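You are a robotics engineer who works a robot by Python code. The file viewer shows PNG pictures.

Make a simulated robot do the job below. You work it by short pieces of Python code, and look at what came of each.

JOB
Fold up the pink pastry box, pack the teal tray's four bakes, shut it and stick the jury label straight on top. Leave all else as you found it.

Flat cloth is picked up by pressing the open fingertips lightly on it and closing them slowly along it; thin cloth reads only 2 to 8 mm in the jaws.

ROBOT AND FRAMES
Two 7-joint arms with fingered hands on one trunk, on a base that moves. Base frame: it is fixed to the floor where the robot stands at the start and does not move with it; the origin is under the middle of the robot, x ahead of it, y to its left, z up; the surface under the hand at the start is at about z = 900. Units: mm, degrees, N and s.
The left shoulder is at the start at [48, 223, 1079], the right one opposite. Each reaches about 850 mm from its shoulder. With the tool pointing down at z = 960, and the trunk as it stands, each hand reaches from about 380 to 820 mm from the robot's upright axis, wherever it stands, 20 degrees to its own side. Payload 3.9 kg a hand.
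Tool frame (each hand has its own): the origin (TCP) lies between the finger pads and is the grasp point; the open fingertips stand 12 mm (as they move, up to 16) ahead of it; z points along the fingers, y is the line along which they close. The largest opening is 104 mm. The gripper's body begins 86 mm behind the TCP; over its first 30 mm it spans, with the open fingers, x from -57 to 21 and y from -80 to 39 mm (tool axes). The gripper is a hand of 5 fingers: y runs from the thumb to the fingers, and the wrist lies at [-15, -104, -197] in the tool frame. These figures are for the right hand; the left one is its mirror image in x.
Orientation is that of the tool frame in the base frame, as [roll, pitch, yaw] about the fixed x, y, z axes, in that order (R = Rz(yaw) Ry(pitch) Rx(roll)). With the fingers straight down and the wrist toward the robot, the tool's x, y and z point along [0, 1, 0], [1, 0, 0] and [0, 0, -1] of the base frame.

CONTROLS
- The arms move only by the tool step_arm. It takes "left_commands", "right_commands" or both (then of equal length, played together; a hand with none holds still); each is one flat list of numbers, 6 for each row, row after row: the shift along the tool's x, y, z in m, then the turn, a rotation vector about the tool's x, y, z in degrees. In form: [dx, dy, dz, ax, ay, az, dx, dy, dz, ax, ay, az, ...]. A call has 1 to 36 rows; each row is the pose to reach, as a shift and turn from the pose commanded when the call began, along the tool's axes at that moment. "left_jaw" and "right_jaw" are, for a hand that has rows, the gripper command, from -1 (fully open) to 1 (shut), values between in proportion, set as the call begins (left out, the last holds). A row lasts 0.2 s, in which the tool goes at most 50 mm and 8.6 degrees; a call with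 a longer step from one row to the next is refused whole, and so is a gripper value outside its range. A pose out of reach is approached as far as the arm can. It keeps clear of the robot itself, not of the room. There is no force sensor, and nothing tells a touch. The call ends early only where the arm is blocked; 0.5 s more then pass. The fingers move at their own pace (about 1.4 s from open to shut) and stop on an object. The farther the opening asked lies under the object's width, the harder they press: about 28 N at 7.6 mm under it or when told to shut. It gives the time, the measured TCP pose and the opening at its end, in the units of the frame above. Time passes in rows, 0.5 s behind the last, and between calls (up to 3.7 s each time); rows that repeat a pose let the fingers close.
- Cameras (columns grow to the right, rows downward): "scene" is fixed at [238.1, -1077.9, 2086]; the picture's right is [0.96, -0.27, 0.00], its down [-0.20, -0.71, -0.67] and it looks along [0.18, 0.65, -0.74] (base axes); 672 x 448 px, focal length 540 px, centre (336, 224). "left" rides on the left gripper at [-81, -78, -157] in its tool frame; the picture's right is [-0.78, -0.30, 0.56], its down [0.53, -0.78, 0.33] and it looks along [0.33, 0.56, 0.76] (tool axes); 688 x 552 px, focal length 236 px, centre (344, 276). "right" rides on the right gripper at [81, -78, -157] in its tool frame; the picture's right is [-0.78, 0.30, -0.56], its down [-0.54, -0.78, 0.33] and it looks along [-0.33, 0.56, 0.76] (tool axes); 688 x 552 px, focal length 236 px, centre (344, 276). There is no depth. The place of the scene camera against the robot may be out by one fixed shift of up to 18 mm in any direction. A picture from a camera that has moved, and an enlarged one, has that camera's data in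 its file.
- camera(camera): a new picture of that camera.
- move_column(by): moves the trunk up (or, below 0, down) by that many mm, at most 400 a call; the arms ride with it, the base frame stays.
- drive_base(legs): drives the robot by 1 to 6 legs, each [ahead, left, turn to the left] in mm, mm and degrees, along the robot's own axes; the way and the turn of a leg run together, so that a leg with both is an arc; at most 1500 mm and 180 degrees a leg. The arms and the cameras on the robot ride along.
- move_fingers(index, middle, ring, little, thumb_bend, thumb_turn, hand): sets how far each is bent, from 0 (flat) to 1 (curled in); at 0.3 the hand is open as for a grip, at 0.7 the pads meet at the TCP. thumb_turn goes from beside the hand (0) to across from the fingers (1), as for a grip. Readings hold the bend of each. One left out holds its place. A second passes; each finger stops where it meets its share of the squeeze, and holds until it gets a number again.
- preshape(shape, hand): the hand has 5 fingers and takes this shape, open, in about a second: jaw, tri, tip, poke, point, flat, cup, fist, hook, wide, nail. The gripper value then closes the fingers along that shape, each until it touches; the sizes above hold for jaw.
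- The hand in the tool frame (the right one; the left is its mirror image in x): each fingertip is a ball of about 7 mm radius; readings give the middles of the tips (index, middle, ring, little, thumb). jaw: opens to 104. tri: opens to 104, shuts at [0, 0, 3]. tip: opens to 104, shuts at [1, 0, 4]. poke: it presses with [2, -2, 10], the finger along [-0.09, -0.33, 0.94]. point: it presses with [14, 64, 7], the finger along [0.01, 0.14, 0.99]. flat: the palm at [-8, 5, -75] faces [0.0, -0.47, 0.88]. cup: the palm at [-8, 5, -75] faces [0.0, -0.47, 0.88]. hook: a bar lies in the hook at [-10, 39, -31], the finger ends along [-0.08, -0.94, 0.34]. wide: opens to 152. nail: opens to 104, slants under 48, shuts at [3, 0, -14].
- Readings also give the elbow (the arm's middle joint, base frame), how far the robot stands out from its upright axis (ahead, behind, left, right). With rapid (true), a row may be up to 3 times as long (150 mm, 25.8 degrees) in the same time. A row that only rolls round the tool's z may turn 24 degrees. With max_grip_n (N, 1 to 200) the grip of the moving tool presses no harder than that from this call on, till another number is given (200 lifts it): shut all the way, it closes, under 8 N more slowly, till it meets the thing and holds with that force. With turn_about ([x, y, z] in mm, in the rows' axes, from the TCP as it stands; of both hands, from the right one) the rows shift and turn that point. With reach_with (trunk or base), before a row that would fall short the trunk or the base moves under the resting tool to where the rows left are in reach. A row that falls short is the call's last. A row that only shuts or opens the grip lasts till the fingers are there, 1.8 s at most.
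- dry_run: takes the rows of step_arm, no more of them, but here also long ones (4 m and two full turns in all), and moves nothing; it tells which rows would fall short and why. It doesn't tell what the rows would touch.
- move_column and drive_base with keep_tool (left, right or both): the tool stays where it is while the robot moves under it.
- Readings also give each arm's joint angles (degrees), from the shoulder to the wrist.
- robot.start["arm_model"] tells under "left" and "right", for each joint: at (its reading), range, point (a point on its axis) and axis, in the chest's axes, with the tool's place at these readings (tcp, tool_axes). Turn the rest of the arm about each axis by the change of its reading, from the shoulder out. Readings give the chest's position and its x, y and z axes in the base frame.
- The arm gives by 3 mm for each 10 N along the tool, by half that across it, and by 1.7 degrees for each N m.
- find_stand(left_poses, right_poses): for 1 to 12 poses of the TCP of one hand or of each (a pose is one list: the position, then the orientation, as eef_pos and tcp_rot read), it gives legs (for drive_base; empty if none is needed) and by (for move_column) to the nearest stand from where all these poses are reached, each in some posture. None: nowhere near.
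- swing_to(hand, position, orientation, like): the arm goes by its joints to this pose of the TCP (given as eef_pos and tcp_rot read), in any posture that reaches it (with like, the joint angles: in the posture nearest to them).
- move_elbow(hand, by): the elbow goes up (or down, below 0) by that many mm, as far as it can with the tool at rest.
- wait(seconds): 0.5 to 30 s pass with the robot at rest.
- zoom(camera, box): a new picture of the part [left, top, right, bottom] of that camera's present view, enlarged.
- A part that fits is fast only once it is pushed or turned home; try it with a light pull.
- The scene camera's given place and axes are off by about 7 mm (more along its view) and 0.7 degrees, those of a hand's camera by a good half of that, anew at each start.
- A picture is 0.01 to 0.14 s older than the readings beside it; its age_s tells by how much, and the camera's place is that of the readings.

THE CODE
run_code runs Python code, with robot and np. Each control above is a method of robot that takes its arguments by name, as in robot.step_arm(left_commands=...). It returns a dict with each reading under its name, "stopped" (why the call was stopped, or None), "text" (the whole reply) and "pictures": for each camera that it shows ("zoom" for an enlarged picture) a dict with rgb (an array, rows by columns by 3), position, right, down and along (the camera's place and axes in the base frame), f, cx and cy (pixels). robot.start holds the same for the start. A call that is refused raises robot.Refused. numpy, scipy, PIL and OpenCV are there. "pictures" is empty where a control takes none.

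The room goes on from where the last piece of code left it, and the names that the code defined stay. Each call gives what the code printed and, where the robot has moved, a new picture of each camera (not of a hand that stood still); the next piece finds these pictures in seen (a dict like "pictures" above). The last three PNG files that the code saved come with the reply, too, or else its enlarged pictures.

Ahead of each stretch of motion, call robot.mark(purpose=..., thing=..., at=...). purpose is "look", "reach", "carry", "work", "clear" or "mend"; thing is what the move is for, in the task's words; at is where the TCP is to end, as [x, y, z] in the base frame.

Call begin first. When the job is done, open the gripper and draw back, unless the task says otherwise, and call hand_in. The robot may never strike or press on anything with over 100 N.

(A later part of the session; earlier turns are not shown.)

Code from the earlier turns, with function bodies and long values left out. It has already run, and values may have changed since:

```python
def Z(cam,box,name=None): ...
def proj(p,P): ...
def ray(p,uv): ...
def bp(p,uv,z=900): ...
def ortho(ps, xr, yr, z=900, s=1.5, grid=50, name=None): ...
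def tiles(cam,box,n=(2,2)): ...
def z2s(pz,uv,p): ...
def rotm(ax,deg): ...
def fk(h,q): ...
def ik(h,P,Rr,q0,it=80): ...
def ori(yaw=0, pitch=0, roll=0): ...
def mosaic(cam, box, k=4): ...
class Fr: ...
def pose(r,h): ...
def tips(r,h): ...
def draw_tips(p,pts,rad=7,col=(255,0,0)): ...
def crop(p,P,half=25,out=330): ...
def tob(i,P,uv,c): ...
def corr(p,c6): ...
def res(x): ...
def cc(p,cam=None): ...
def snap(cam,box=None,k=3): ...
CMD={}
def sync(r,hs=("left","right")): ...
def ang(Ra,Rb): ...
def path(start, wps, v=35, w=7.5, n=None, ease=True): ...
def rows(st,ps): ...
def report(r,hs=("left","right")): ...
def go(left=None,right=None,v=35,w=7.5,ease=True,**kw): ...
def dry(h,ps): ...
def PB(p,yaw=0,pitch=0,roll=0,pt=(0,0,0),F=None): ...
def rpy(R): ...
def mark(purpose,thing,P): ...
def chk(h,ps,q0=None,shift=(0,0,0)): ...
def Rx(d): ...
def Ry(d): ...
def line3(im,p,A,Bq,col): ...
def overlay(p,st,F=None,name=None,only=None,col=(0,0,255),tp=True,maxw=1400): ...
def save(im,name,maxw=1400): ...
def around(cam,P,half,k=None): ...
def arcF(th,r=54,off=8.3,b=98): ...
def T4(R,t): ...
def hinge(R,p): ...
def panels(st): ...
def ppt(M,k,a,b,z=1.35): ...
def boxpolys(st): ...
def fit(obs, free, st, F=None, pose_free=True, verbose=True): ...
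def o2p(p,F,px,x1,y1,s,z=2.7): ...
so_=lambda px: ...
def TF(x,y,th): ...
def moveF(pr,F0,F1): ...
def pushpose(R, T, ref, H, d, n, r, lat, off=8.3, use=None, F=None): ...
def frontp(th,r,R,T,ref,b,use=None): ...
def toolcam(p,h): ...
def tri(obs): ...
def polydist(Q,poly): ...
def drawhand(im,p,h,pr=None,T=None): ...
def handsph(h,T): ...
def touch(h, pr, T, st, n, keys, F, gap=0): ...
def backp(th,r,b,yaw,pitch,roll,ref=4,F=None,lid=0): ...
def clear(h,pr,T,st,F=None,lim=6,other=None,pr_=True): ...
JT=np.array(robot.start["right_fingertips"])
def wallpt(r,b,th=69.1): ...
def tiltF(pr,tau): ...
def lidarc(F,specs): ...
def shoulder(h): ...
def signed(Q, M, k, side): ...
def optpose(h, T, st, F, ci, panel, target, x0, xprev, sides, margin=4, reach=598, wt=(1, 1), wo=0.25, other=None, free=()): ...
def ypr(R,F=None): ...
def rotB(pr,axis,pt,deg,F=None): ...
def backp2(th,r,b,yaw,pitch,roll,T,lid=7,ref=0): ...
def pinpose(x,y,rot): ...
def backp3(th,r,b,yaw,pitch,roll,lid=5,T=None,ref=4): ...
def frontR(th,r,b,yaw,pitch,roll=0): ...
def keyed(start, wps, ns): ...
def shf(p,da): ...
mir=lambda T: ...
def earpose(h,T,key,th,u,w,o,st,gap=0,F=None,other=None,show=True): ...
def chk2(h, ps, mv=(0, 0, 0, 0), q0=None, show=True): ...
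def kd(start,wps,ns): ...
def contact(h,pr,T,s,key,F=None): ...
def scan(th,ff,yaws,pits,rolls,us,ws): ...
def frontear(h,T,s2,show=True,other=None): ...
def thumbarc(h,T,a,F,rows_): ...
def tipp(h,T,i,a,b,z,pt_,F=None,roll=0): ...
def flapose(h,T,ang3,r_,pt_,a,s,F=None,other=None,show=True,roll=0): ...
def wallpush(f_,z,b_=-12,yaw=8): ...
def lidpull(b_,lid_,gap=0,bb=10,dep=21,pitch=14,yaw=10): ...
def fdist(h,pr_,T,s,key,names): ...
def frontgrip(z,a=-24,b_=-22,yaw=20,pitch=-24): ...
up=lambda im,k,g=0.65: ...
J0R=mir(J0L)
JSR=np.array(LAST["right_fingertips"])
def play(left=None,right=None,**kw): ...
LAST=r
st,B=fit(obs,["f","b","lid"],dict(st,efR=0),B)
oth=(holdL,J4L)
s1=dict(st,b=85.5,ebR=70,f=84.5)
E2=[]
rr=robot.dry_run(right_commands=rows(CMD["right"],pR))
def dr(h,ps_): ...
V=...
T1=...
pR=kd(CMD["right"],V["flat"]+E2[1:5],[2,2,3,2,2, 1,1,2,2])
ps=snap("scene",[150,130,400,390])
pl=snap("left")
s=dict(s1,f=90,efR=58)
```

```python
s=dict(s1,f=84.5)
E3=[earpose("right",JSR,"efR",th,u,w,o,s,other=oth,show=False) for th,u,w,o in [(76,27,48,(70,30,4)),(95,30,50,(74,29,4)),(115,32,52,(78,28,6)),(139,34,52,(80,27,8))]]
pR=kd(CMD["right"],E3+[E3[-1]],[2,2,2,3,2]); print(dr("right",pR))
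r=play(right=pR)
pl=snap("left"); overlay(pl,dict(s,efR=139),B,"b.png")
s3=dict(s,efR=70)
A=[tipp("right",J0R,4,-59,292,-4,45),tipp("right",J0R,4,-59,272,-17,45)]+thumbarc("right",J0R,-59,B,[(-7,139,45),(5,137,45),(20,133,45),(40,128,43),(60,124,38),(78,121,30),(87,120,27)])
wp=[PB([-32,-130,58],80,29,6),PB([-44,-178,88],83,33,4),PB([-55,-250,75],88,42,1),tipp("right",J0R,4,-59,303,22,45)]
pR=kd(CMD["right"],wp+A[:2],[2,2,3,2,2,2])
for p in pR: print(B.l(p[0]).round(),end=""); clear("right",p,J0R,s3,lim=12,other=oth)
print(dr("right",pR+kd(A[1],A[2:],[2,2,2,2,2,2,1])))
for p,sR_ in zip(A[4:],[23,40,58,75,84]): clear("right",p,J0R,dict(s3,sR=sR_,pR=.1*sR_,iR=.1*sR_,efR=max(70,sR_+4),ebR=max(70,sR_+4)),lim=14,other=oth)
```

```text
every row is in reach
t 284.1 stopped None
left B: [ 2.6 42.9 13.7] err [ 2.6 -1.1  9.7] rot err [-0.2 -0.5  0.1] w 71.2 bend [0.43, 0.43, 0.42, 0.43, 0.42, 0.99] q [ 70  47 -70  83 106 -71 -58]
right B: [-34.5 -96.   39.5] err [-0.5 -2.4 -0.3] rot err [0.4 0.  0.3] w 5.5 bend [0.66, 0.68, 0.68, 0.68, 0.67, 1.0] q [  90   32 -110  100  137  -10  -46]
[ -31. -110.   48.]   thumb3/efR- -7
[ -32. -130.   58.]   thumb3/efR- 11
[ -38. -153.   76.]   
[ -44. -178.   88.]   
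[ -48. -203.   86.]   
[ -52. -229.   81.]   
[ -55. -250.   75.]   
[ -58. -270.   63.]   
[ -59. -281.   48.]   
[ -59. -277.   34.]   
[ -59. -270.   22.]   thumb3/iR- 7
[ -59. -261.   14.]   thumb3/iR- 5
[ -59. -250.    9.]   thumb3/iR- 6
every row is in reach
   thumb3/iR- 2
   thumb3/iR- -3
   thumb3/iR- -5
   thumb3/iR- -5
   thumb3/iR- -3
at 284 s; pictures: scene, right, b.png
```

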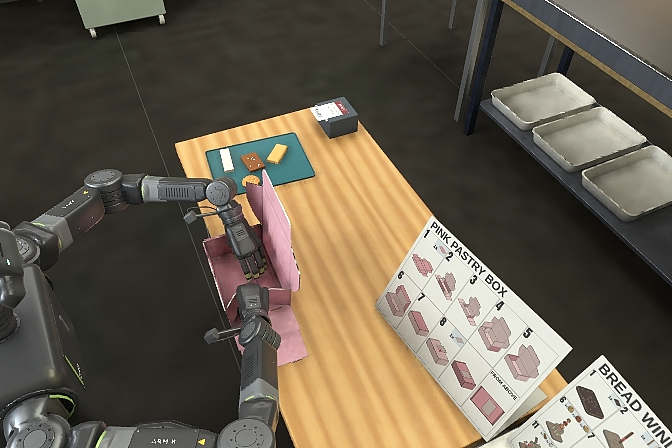

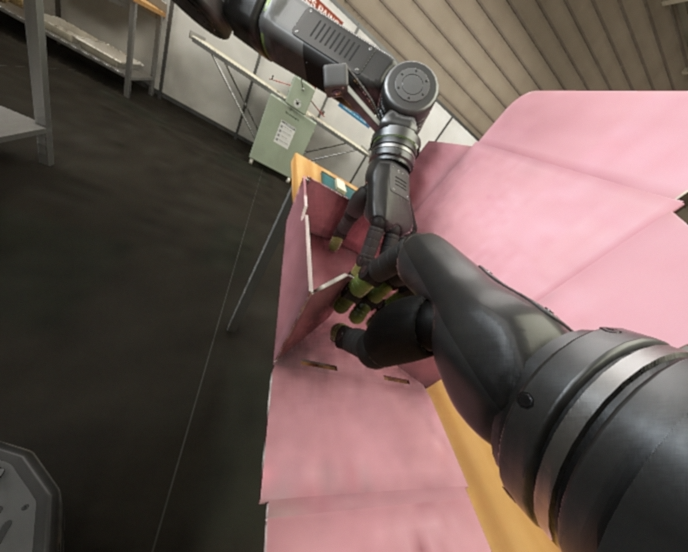

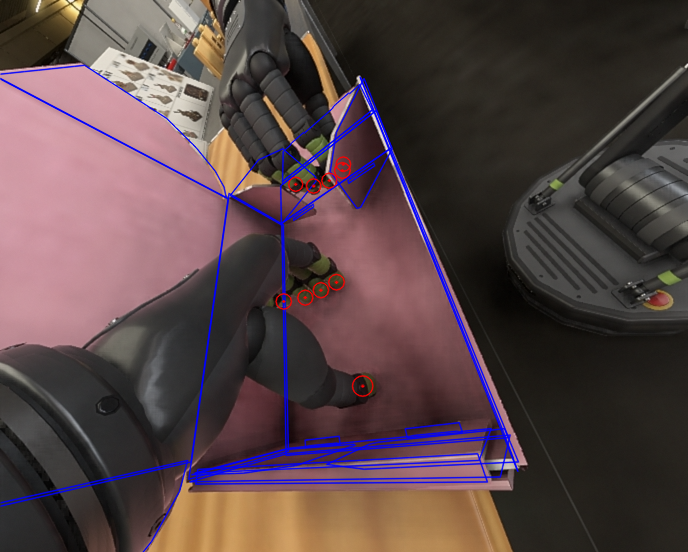

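```python
mark("work","fold the right side wall up",A[-1][0])
r=play(right=pR+kd(A[1],A[2:],[2,2,2,2,2,2,1]),right_jaw=0.0); J0R=np.array(r["right_fingertips"]); print(J0R)
ps=snap("scene",[150,130,400,390]); pl=snap("left"); pr=snap("right")
s=dict(s3,sR=85,pR=8,iR=8,efR=88,ebR=88)
overlay(ps,s,B,"a.png"); overlay(pl,s,B,"b.png"); overlay(pr,s,B,"c.png");
```

```text
t 289.9 stopped None
left B: [ 2.4 43.  13.7] err [ 2.4 -1.   9.7] rot err [-0.2 -0.5  0.1] w 71.2 bend [0.43, 0.43, 0.42, 0.43, 0.42, 0.99] q [ 70  47 -70  83 106 -71 -58]
right B: [ -58.6 -100.5  135.9] err [ 0.4 -0.2 -3.1] rot err [-0.1 -0.1  0. ] w 51.2 bend [0.5, 0.5, 0.5, 0.5, 0.51, 1.0] q [ 84  36 -84 106 108 -32 -26]
[[  6.1  33.2   4.3]
 [-11.1  33.2   3.2]
 [-27.5  33.3  -0.2]
 [-43.2  35.  -11.9]
 [ -1.5 -34.    2.7]]
at 290 s; pictures: scene, right, a.png, b.png, c.png
```

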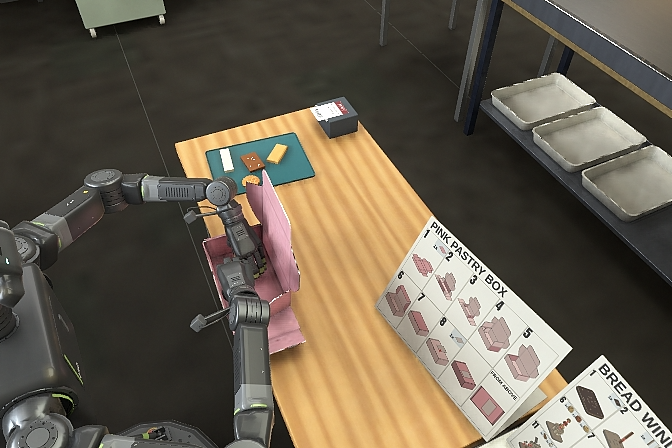

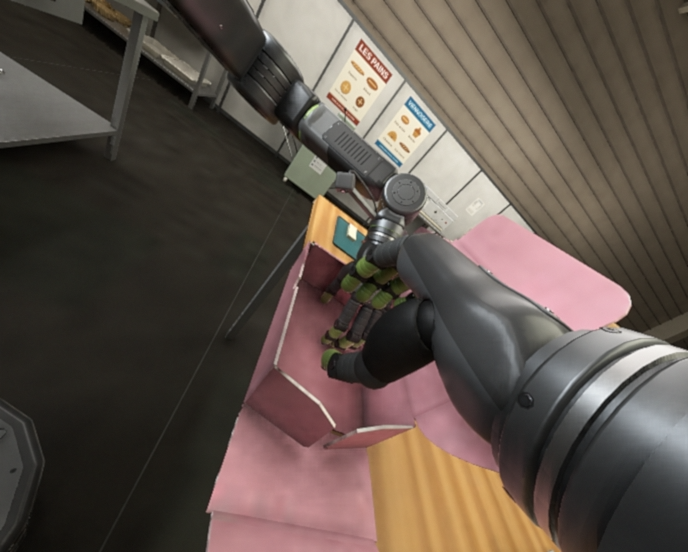

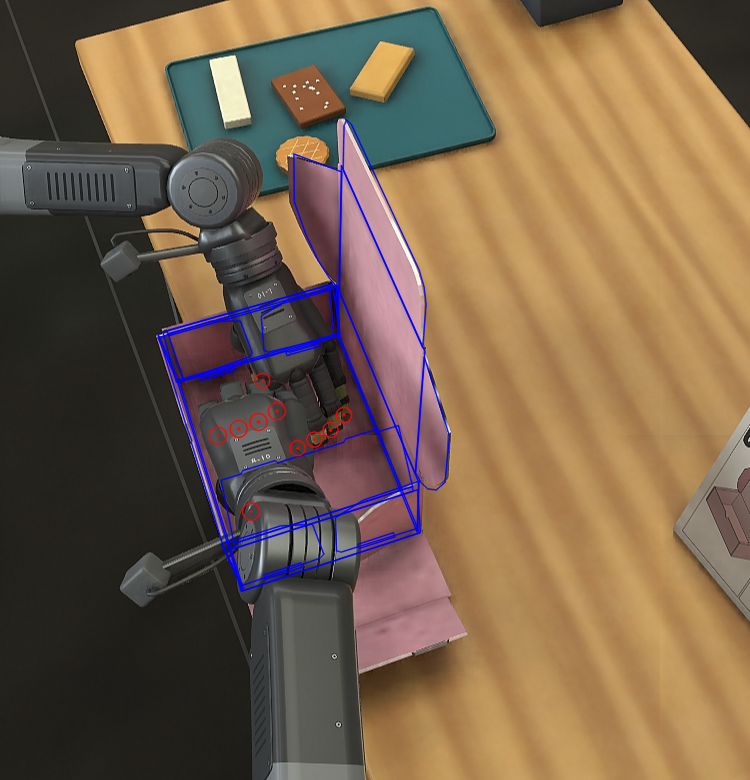

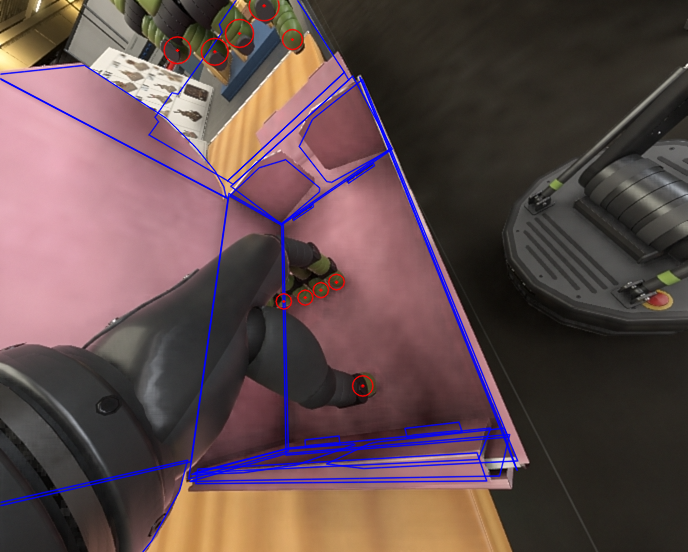

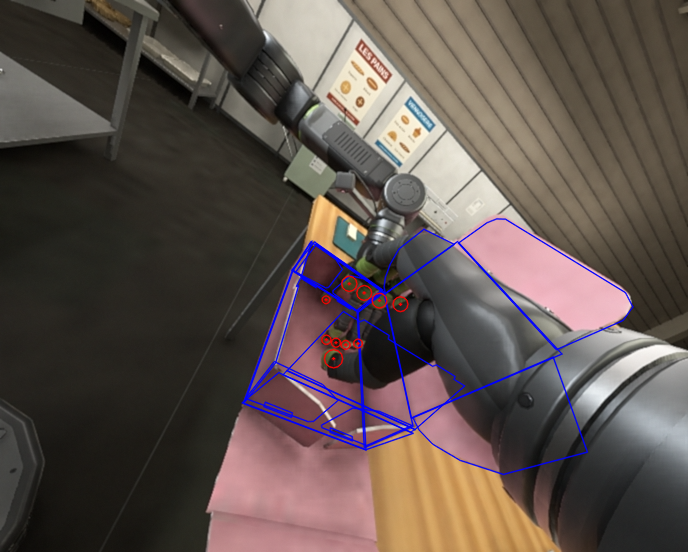

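```python
pr2=snap("right",[190,330,450,552],4); pl2=snap("left",[210,40,410,240],5)
save(pr2["rgb"],"c.png"); save(pl2["rgb"],"b.png")
```

```text
at 290 s; pictures: c.png, b.png
```

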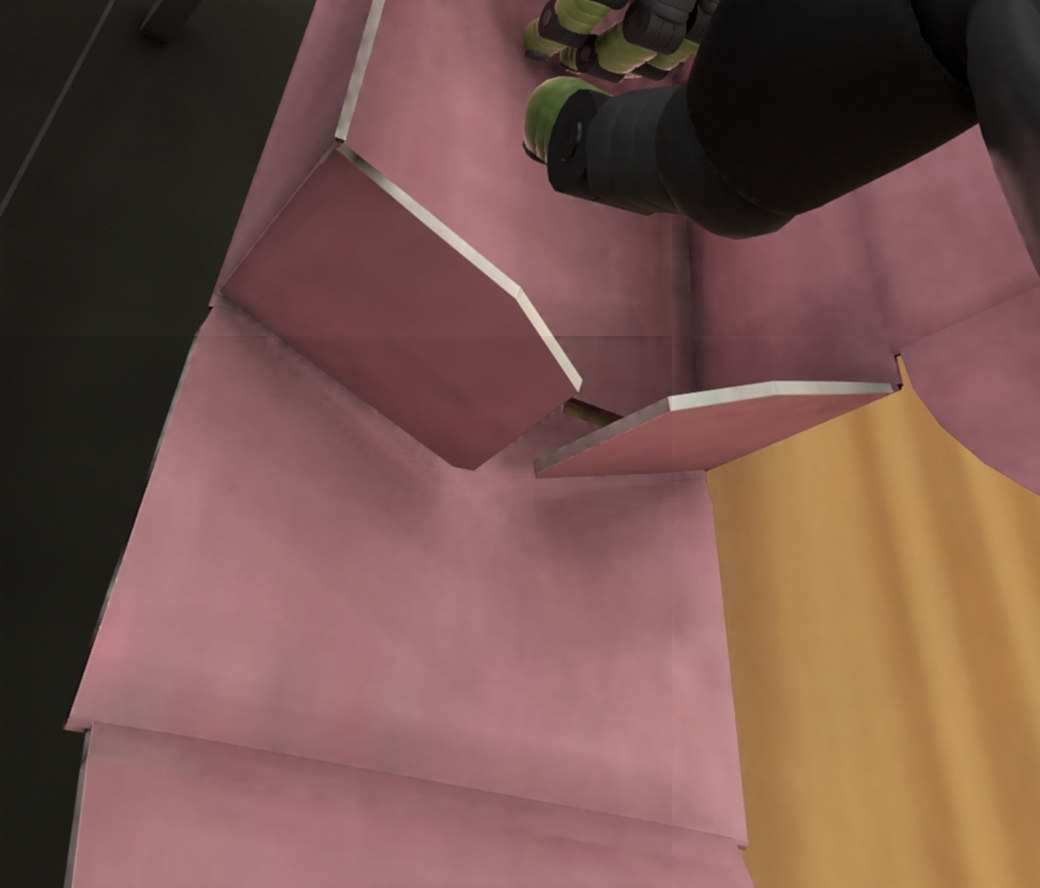

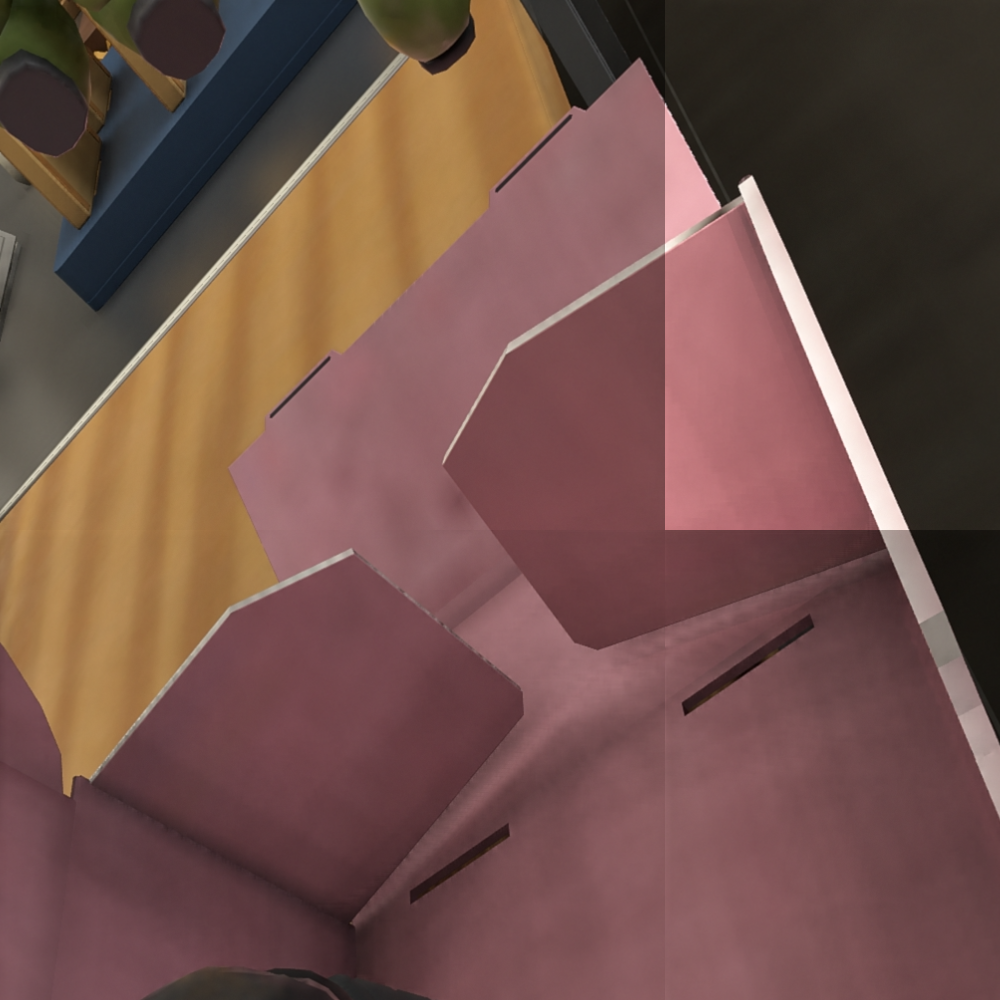

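```python
obs=[(pr2,(578,385),"efR",-134,-194.6,0),(pr2,(519,291),"efR",-147,-170,0),(pr2,(453,465),"efR",-82,-190.5,-1.35),(pr2,(670,403),"ebR",134,-194.6,0),(pr2,(775,387),"ebR",147,-170,0),(pr2,(339,142),"f",-151.7,-120.6,0),(pr2,(899,360),"b",151.7,-120.6,0),(pr2,(68,722),"sR",-80,-197),(pr2,(746,847),"sR",80,-197),(pr2,(211,305),"base",-79,-123),
(pl2,(443,461),"efR",-134,-194.6,0),(pl2,(507,348),"efR",-147,-170,0),(pl2,(598,648),"efR",-82,-190.5),(pl2,(352,552),"ebR",134,-194.6,0),(pl2,(229,610),"ebR",147,-170,0),(pl2,(523,714),"ebR",82,-190.5),(pl2,(746,180),"f",-151.7,-120.6,0),(pl2,(640,58),"iR",-73,-273.7),(pl2,(230,467),"iR",73,-273.7),(pl2,(748,665),"base",-41.7,-116.7),(pl2,(460,863),"base",41.7,-116.7),(ps,(467,634),"iR",73,-273.7)]
st,B=fit(obs,["f","b","efR","ebR","sR","pR"],dict(s3,sR=15,pR=8,iR=2),B); M=panels(st)
print([ppt(M,k,s_*82,-190.5,0).round(1) for k,s_ in(("efR",-1),("ebR",1))],ppt(M,"iR",0,-276.7,0).round(1))
```

```text
pose [ 240.  -187.5] 7.59 {'f': 84.8, 'b': 84.7, 'efR': 71.8, 'ebR': 73.8, 'sR': 4.1, 'pR': 28.7} res [ 0.2 -0.4  0.1 -0.2 -0.9 -0.1  0.5  0.5  0.6 -0.1  0.  -0.5 -0.1  6.5  0.6  0.2  1.1 -1.6  0.5 -0.3  1.7 -0.   0.9 -0.3  1.9  0.6  0.9  0.1  1.  -0.3  0.9  0.6  0.4
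 -0.1 -0.5  1.2 -0.2  1.7  0.4 -0.   1.   0.4 -0.  -1. ]
[array([ -12.9, -142.3,   10.4]), array([  12.2, -139.9,   10.6])] [   0.  -262.4   51.8]
at 290 s; pictures: none, as the robot has not moved
```

```python
def JW(h,op):
    # fingertips of the jaw at an opening
    xs=[7,52,86,104]; tab=np.array([JSR0,J0R0,JM0,JT]); T=np.array([[np.interp(op,xs,tab[:,i,j]) for j in range(3)] for i in range(5)]); return T if h=="right" else mir(T)
JSR0=JSR.copy(); J0R0=J0R.copy(); JM0=np.array([[6.1,49.3,4],[-10.9,49.5,4],[-27.8,49.8,-0.4],[-42.6,49.8,-15.7],[0,-51.3,2.6]])
T85=JW("left",86); T30=JW("left",30); R15=JW("right",15)
Hk=lambda z,T,b_=-66: PB([-18,b_,z],-90,23,0,pt=T[4])
H1,H2,H3,H4=Hk(50,T85),Hk(17,T85),Hk(3,T85),Hk(3,T30)
pL=kd(CMD["left"],[PB([-2,36,50],-82,4),PB([-16,-70,78],-88,18),H1,H2,H3],[2,4,2,2,2])
Rst=tipp("right",R15,1,2,284,36,48)
pR=kd(CMD["right"],[PB([-40,-215,128],90,36),PB([-14,-292,80],90,46),Rst],[3,3,3])
pR+=[pR[-1]]*(len(pL)-len(pR))
for a_,b_ in zip(pL,pR): print(B.l(a_[0]).round(),end=""); clear("left",a_,T85,st,lim=8,other=(b_,R15)); print("        R",end=""); clear("right",b_,R15,st,lim=8)
print(B.l(H3[0]+T85@H3[1].T).round().tolist(),B.l(H4[0]+T30@H4[1].T).round().tolist())
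Sw=[tipp("right",R15,1,2,b_,z,p_) for b_,z,p_ in [(262,35,48),(232,38,47),(202,44,45),(176,50,42),(155,52,39),(137,52,37)]]
sE=dict(st,sR=85,pR=30,iR=2,efR=112,ebR=114); clear("left",H4,T30,sE,lim=15,other=(Sw[-1],R15)); clear("right",Sw[-1],R15,sE,lim=12)
print(dr("left",pL+[H4]),dr("right",pR+kd(Rst,Sw,[1,2,2,2,2,2])))
```

```text
[ 0. 42. 31.]   
        R   
[-2. 36. 50.]   
        R   
[-4. 20. 61.]   
        R   
[-8. -9. 70.]   
        R   
[-12. -42.  76.]   
        R   
[-16. -70.  78.]   
        R   
[-18. -97.  76.]   
        R   
[ -18. -112.   72.]   
        R   
[ -18. -112.   57.]   
        R   thumb3/table 7
[ -18. -112.   39.]   index2/efR- 5; thumb3/base+ 6; little3/ebR- 6
        R   thumb3/table 7
[ -18. -112.   31.]   thumb3/base+ -3; thumb3/table -0; little2/ebR- -0; index2/efR- 0
        R   thumb3/table 7
[ -18. -112.   25.]   thumb3/base+ -8; thumb3/table -6; little2/ebR- -4; index2/efR- -3
        R   thumb3/table 7
[[-24.0, -159.0, 41.0], [-7.0, -159.0, 41.0], [10.0, -158.0, 45.0], [25.0, -152.0, 59.0], [-18.0, -66.0, 3.0]] [[-25.0, -108.0, 19.0], [-8.0, -108.0, 19.0], [8.0, -107.0, 23.0], [24.0, -104.0, 35.0], [-18.0, -66.0, 3.0]]
   thumb3/base+ -8; index1/efR- -8; little1/ebR- -7; thumb3/table -6; middle2/sR+ 4; ring1/other middle2 8; ring1/pR+ 12; ring1/iR+ 14
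   middle2/sR- -4; middle2/pR- -2; middle2/iR- 1
every row is in reach every row is in reach
at 290 s; pictures: scene
```

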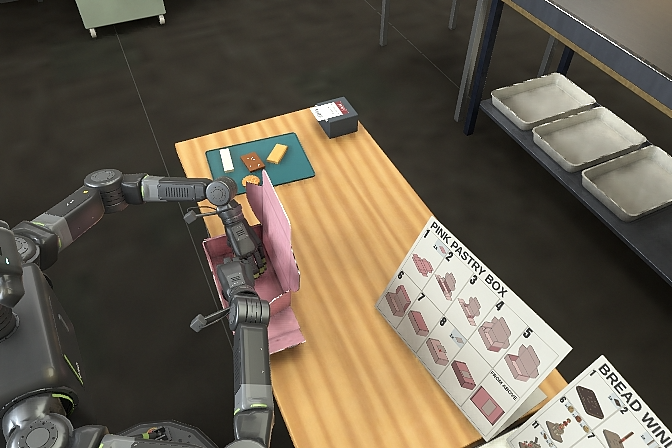

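```python
Rst=tipp("right",R15,1,2,284,38,47)
pR=kd(CMD["right"],[PB([-40,-215,128],90,36),PB([-14,-292,80],90,45),Rst],[3,3,3])
mark("mend","hold the right ears in while the side wall rises",H3[0])
r=play(left=pL,right=pR,left_jaw=-0.65,right_jaw=0.7)
T33=JW("left",33); H4=Hk(3,T33)
r=play(left=[(H3[0]+(H4[0]-H3[0])*k,H4[1]) for k in (0.22,0.48,0.74,1.0)],left_jaw=0.365); print(B.l(tips(LAST,"left")).round())
ps=snap("scene",[150,130,400,390]); pl=snap("left"); pr=snap("right")
s=dict(st,efR=112,ebR=114)
overlay(ps,s,B,"a.png"); overlay(pl,s,B,"b.png"); overlay(pr,s,B,"c.png");
```

```text
t 292.5 stopped None
left B: [ -18.7 -113.2   34.3] err [-0.7 -1.   8.9] rot err [ 0.6 -0.2  0.3] w 85.6 bend [0.38, 0.37, 0.37, 0.38, 0.37, 0.98] q [ 62  37 -64  87 117 -61 -64]
right B: [  -9.  -298.6   28.9] err [-0.4 -1.5 -1.6] rot err [-0.1 -0.1 -0.1] w 14.3 bend [0.64, 0.64, 0.64, 0.64, 0.64, 1.0] q [ 40  50 -47  85 145 -61 -91]
t 293.8 stopped None
left B: [-18.9 -89.3  16.5] err [ 0.1 -1.8  1.5] rot err [ 0.2 -0.1 -0.1] w 33.9 bend [0.64, 0.6, 0.59, 0.39, 0.6, 1.0] q [ 60  39 -63  85 118 -63 -68]
right B: [  -7.8 -298.    28.7] err [ 0.9 -0.9 -1.8] rot err [ 0.  -0.1  0. ] w 14.3 bend [0.64, 0.64, 0.64, 0.64, 0.64, 1.0] q [ 40  50 -47  85 145 -61 -91]
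[[ -24. -105.   21.]
 [  -8. -110.   23.]
 [   8. -110.   25.]
 [  24. -128.   49.]
 [ -20.  -77.   13.]]
at 294 s; pictures: scene, right, left, a.png, b.png, c.png
```

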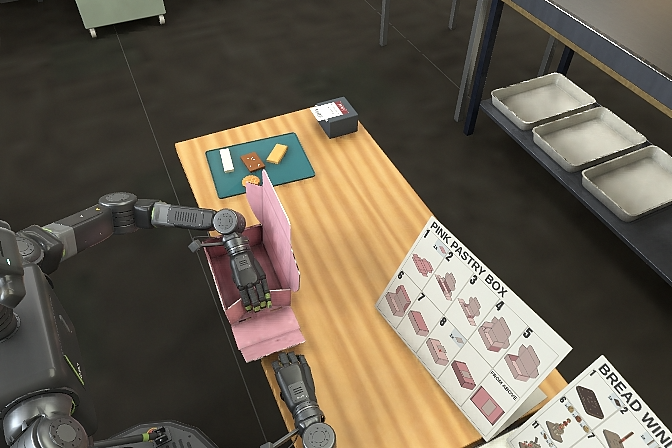

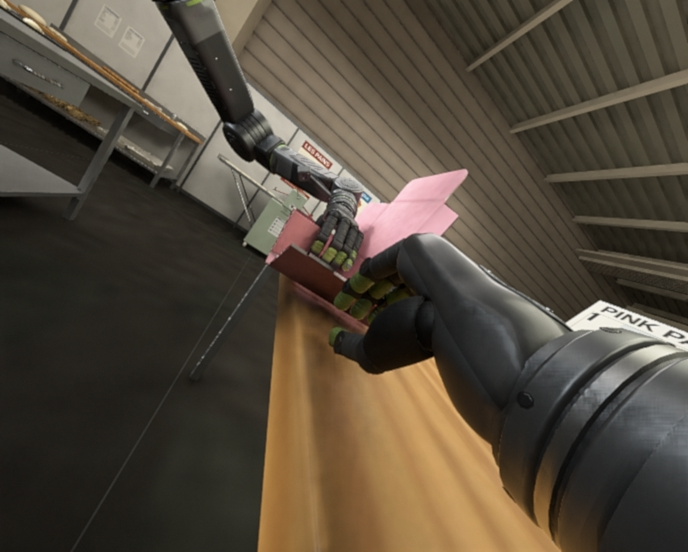

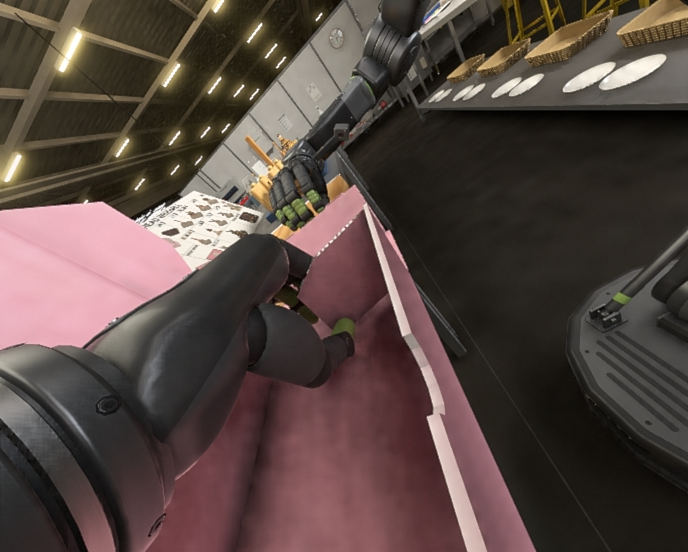

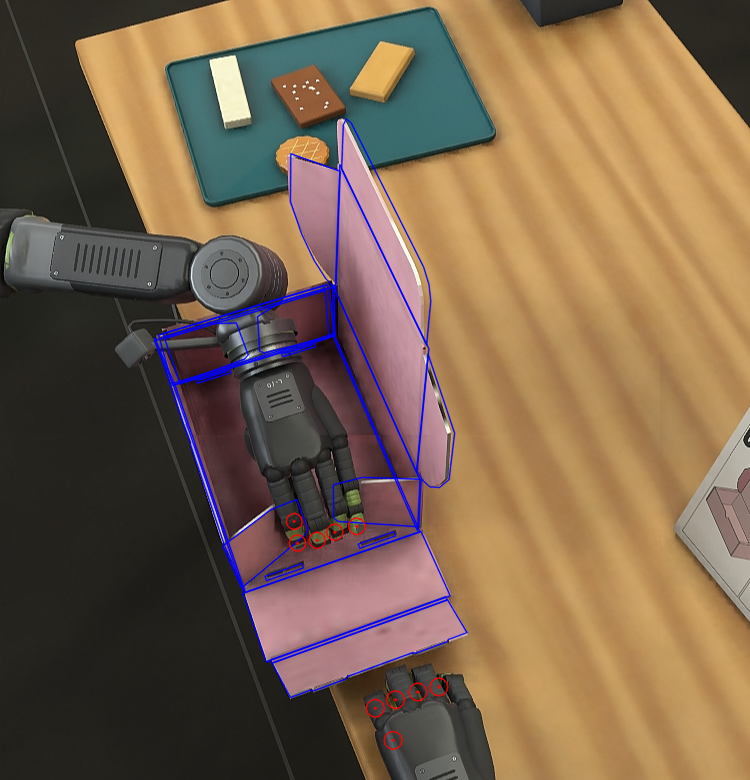

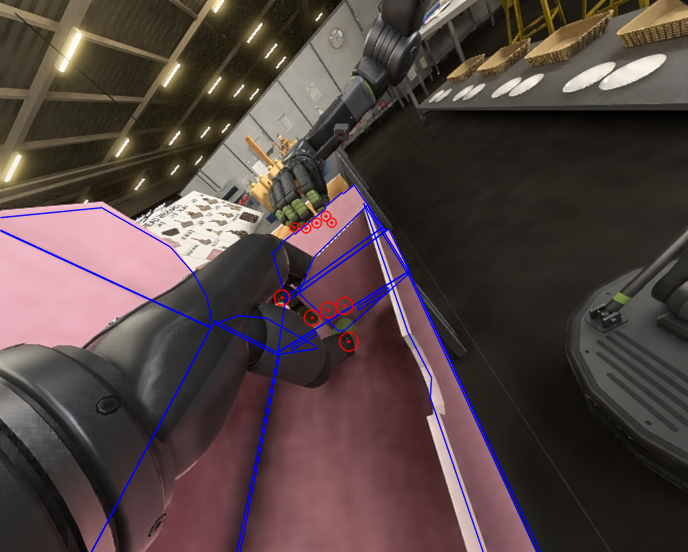

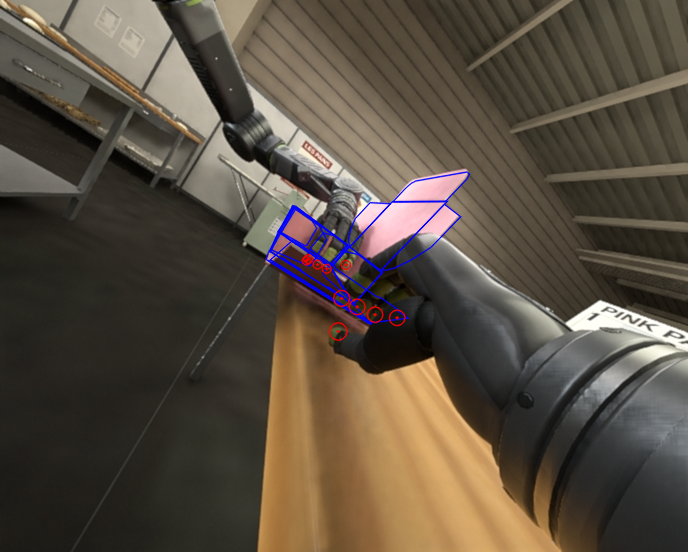

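```python
TL=np.array(LAST["left_fingertips"])
H5=(H4[0]+B.R@[0,8,1],H4[1]); H6=(H4[0]+B.R@[0,8,-8],H4[1])
Sw=[tipp("right",R15,1,2,b_,z,p_) for b_,z,p_ in [(262,37,47),(232,40,46),(202,45,45),(176,50,43),(160,51,41),(148,51,40)]]
act=(H6[0]+[0,0,6.5],H6[1])
clear("left",act,TL,dict(st,sR=80,pR=30,efR=120,ebR=120),lim=15,other=(Sw[-1],R15)); clear("right",Sw[-1],R15,dict(st,sR=80,pR=30,iR=2),lim=12)
mark("work","fold the right side wall up",Sw[-1][0])
r=play(left=[H5,H6,H6],right=[CMD["right"]]*2+kd(CMD["right"],Sw+[Sw[-1]],[1,2,2,2,1,1,1])); print(B.l(tips(LAST,"left")).round())
ps=snap("scene",[150,130,400,390]); pl=snap("left"); pr=snap("right")
s=dict(st,efR=120,ebR=120,sR=80,pR=30)
overlay(ps,s,B,"a.png"); overlay(pl,s,B,"b.png"); overlay(pr,s,B,"c.png");
```

```text
index1/efR- -5; thumb3/base+ -2; little1/ebR- -1; thumb3/table 1; little3/sR+ 5; little3/other ring3 20
   index3/efR- -4; ring2/ebR- 0; middle2/sR- 2; middle2/pR- 3; middle2/iR- 7
t 297.0 stopped None
left B: [-19.2 -82.3  24.3] err [-0.2 -2.8 17.3] rot err [ 0.2 -0.4  0.4] w 38.8 bend [0.57, 0.59, 0.58, 0.57, 0.5, 1.0] q [ 60  40 -62  85 119 -64 -68]
right B: [  -8.7 -168.5   47.6] err [ 0.  -6.6  2.5] rot err [ 0.3 -0.3 -0.2] w 15.0 bend [0.7, 0.67, 0.64, 0.64, 0.64, 1.0] q [ 52  39 -59  91 127 -44 -71]
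[[ -25. -105.   30.]
 [  -9. -104.   29.]
 [   8. -104.   34.]
 [  23. -101.   46.]
 [ -21.  -61.   13.]]
at 297 s; pictures: scene, right, left, a.png, b.png, c.png
```

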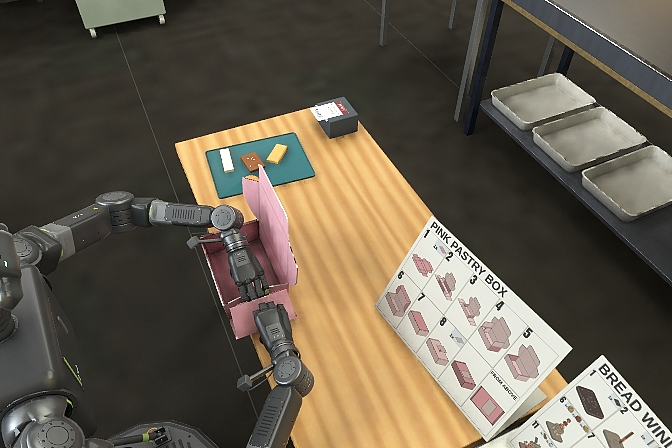

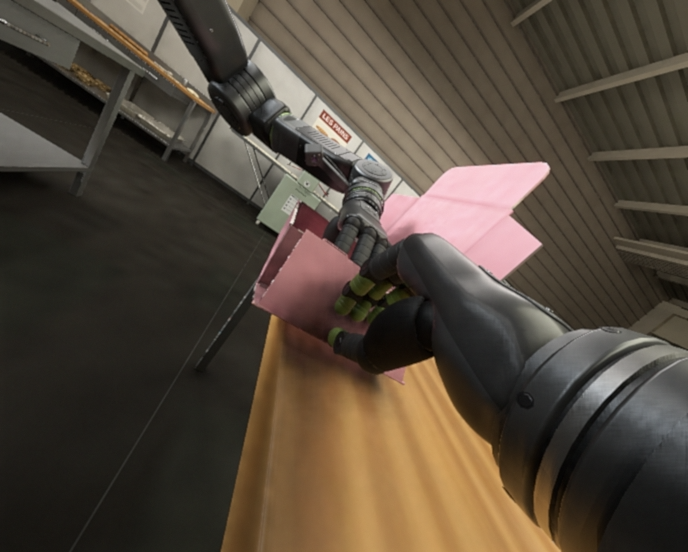

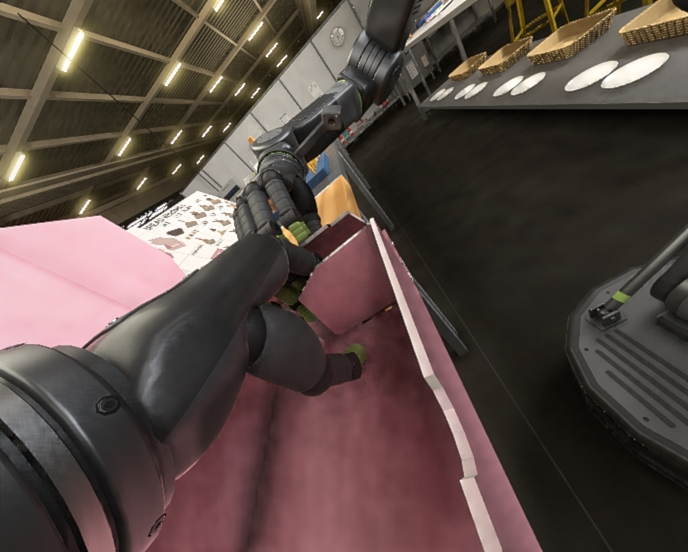

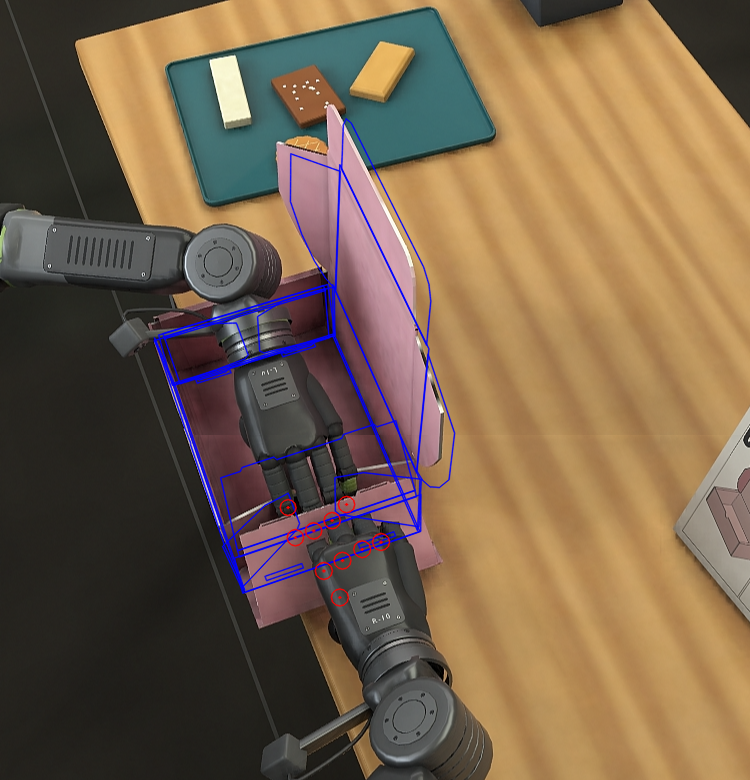

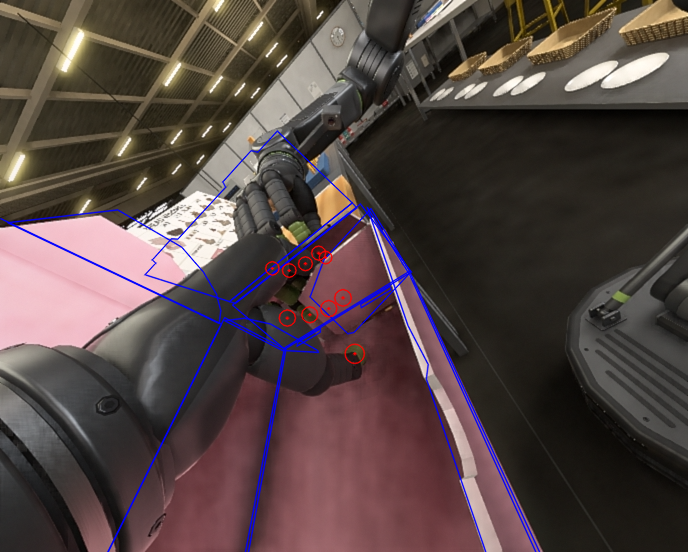

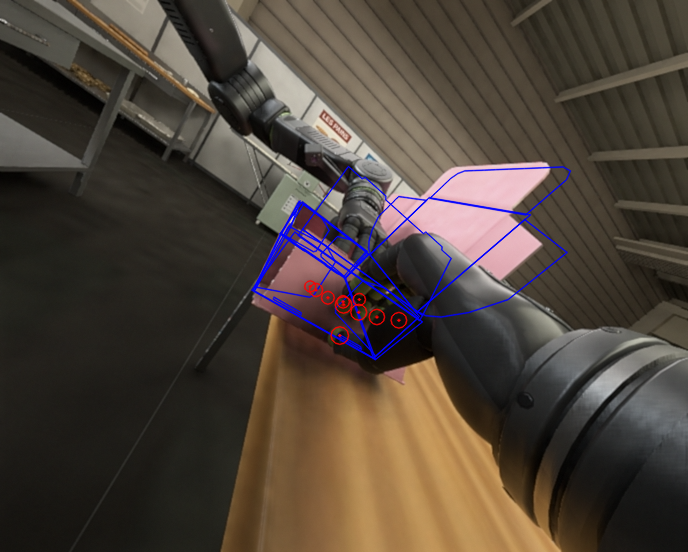

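```python
obs=[(ps,(259,626),"pR",-77,-200,-1),(ps,(441,561),"pR",77,-200,-1),(ps,(240,533),"iR",-73,-273.7,0),(ps,(398,478),"iR",73,-273.7,0),(pr,(254,303),"pR",-77,-200,-1),(pr,(403,382),"pR",77,-200,-1),(pr,(305,230),"iR",-73,-273.7,0),
(ps,(150,324),"f",-151.7,120.6,0),(ps,(228,521),"f",-151.7,-120.6,0),(ps,(418,461),"b",151.7,-120.6,0),(ps,(324,267),"sL",80,197,0),(ps,(416,331),"lid",305.7,-112,0),(ps,(279,143),"wL",277.4,176,0),(pl,(372,220),"f",-151.7,-120.6,0),(pl,(336,333),"efR",-82,-190.5),(pl,(299,290),"efR",-134,-194.6,0),(pl,(349,212),"iR",-73,-273.7,0),(pr,(542,244),"wR",277.4,-176,0)]
s,G=fit(obs,["f","b","lid","efR","sR","pR","roll"],dict(st,sR=25,pR=100,iR=2,efR=110),B); M=panels(s)
print(ppt(M,"sR",0,-197,0).round(),ppt(M,"iR",0,-276.7,0).round(),G.l(tips(LAST,"left")).round(),G.l(tips(LAST,"right")).round(),sep="\n")
ps2=snap("scene",[205,255,320,360],6); overlay(ps2,s,G,"a.png"); overlay(pr,s,G,"c.png"); clear("left",pose(LAST,"left"),np.array(LAST["left_fingertips"]),dict(s,ebR=110),G,lim=8); clear("right",pose(LAST,"right"),np.array(LAST["right_fingertips"]),s,G,lim=8)
```

```text
pose [ 238.8 -166.8] 7.69 {'f': 85.9, 'b': 82.8, 'lid': 3.5, 'efR': 93.0, 'sR': 16.3, 'pR': 116.1, 'roll': -0.1} res [ 1.6 -1.2 -2.7  0.6 -0.4  3.9  8.9  2.   4.6 -2.7  0.9 -2.9  0.9  1.3  0.7 -2.1 -6.4  3.6 -0.3 -1.4 -1.9  1.1 -1.6 -0.   1.3 -1.9 -2.1  0.1  5.5 -3.3 -0.2  3.1  0.8
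  2.4  0.6 -0.6]
[   0. -194.   22.]
[   0. -138.   79.]
[[ -27. -126.   30.]
 [ -11. -125.   29.]
 [   7. -125.   34.]
 [  22. -122.   46.]
 [ -22.  -82.   13.]]
[[ -17. -181.   52.]
 [   0. -178.   53.]
 [  18. -177.   58.]
 [  33. -184.   69.]
 [ -11. -200.   35.]]
   index1/efR- -5; ring1/iR+ 2; thumb3/base+ 2; thumb3/table 5; little1/ebR- 8
   middle3/iR- 1; thumb3/pR- 3; thumb3/sR+ 4
at 297 s; pictures: a.png, c.png
```

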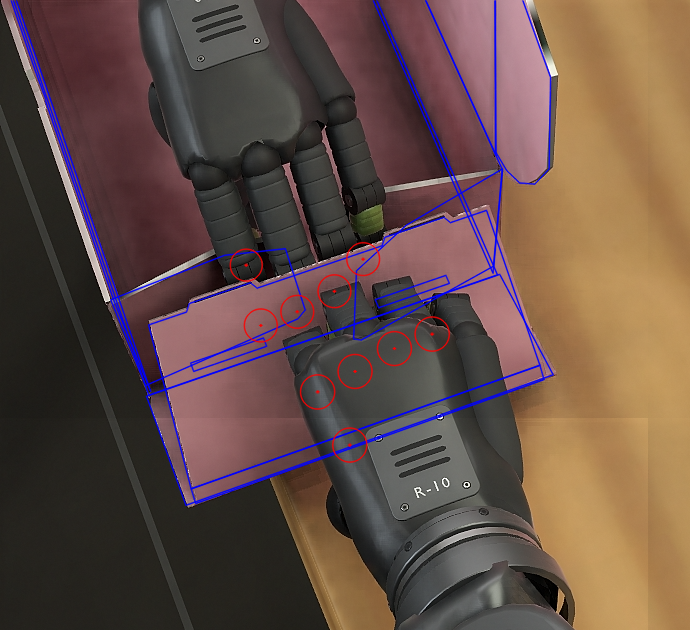

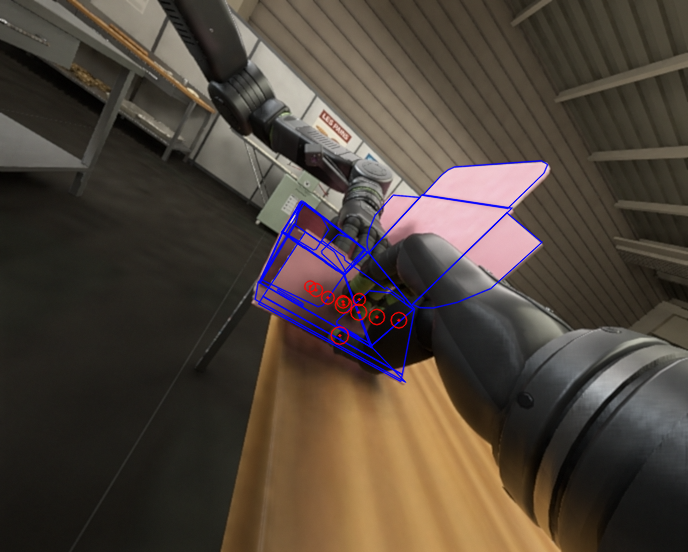

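```python
B=G; st=dict(s,roll=0,ebR=95); TL=np.array(LAST["left_fingertips"]); print(B.l(pose(LAST,"left")[0]+pose(LAST,"left")[1]@TL[4]).round(1))
R45=JW("right",45)
H7=PB([-21,-81,5],-90,32,0,pt=TL[4])
clear("left",(H7[0]+[0,0,8],H7[1]),TL,dict(st,sR=4,pR=62),lim=15)
wp=[tipp("right",R45,1,0,186,68,40),tipp("right",R45,1,0,196,88,38),tipp("right",R45,1,0,196,104,36)]
pR=kd(CMD["right"],wp,[2,2,2]); print(B.l(pR[-1][0]+R45@pR[-1][1].T).round().tolist())
mark("mend","the right inner wall",pR[-1][0])
r=play(left=[CMD["left"]]+kd(CMD["left"],[H7],[4]),right=pR,right_jaw=0.135); print(B.l(tips(LAST,"left")).round())
ps=snap("scene",[150,130,400,390]); pl=snap("left"); pr=snap("right")
s=dict(st,efR=100,ebR=100,sR=4,pR=62,iR=2)
overlay(ps,s,B,"a.png"); overlay(pl,s,B,"b.png"); overlay(pr,s,B,"c.png");
```

```text
[-22.2 -82.1  13.2]
   index2/efR- -9; little3/ebR+ -8; thumb3/base+ 2; thumb3/table 4; wrist/iL- 11; wrist/pL- 11; wrist/sL+ 14
[[-17.0, -196.0, 103.0], [-0.0, -196.0, 104.0], [16.0, -198.0, 107.0], [32.0, -203.0, 117.0], [-10.0, -245.0, 69.0]]
t 299.0 stopped None
left B: [ -20.  -101.1   28.4] err [-0.3 -1.3  9.1] rot err [-0.1 -0.1  0.4] w 36.9 bend [0.57, 0.57, 0.58, 0.57, 0.55, 1.0] q [ 55  40 -58  82 128 -64 -76]
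right B: [ -10.9 -223.2   89. ] err [ 0.1 -1.2 -0.3] rot err [0.1 0.1 0.1] w 44.7 bend [0.53, 0.53, 0.53, 0.53, 0.53, 1.0] q [ 58  45 -60  96 127 -47 -63]
[[ -25. -123.   38.]
 [  -9. -124.   38.]
 [   8. -121.   42.]
 [  23. -116.   53.]
 [ -21.  -81.   11.]]
at 299 s; pictures: scene, right, left, a.png, b.png, c.png
```

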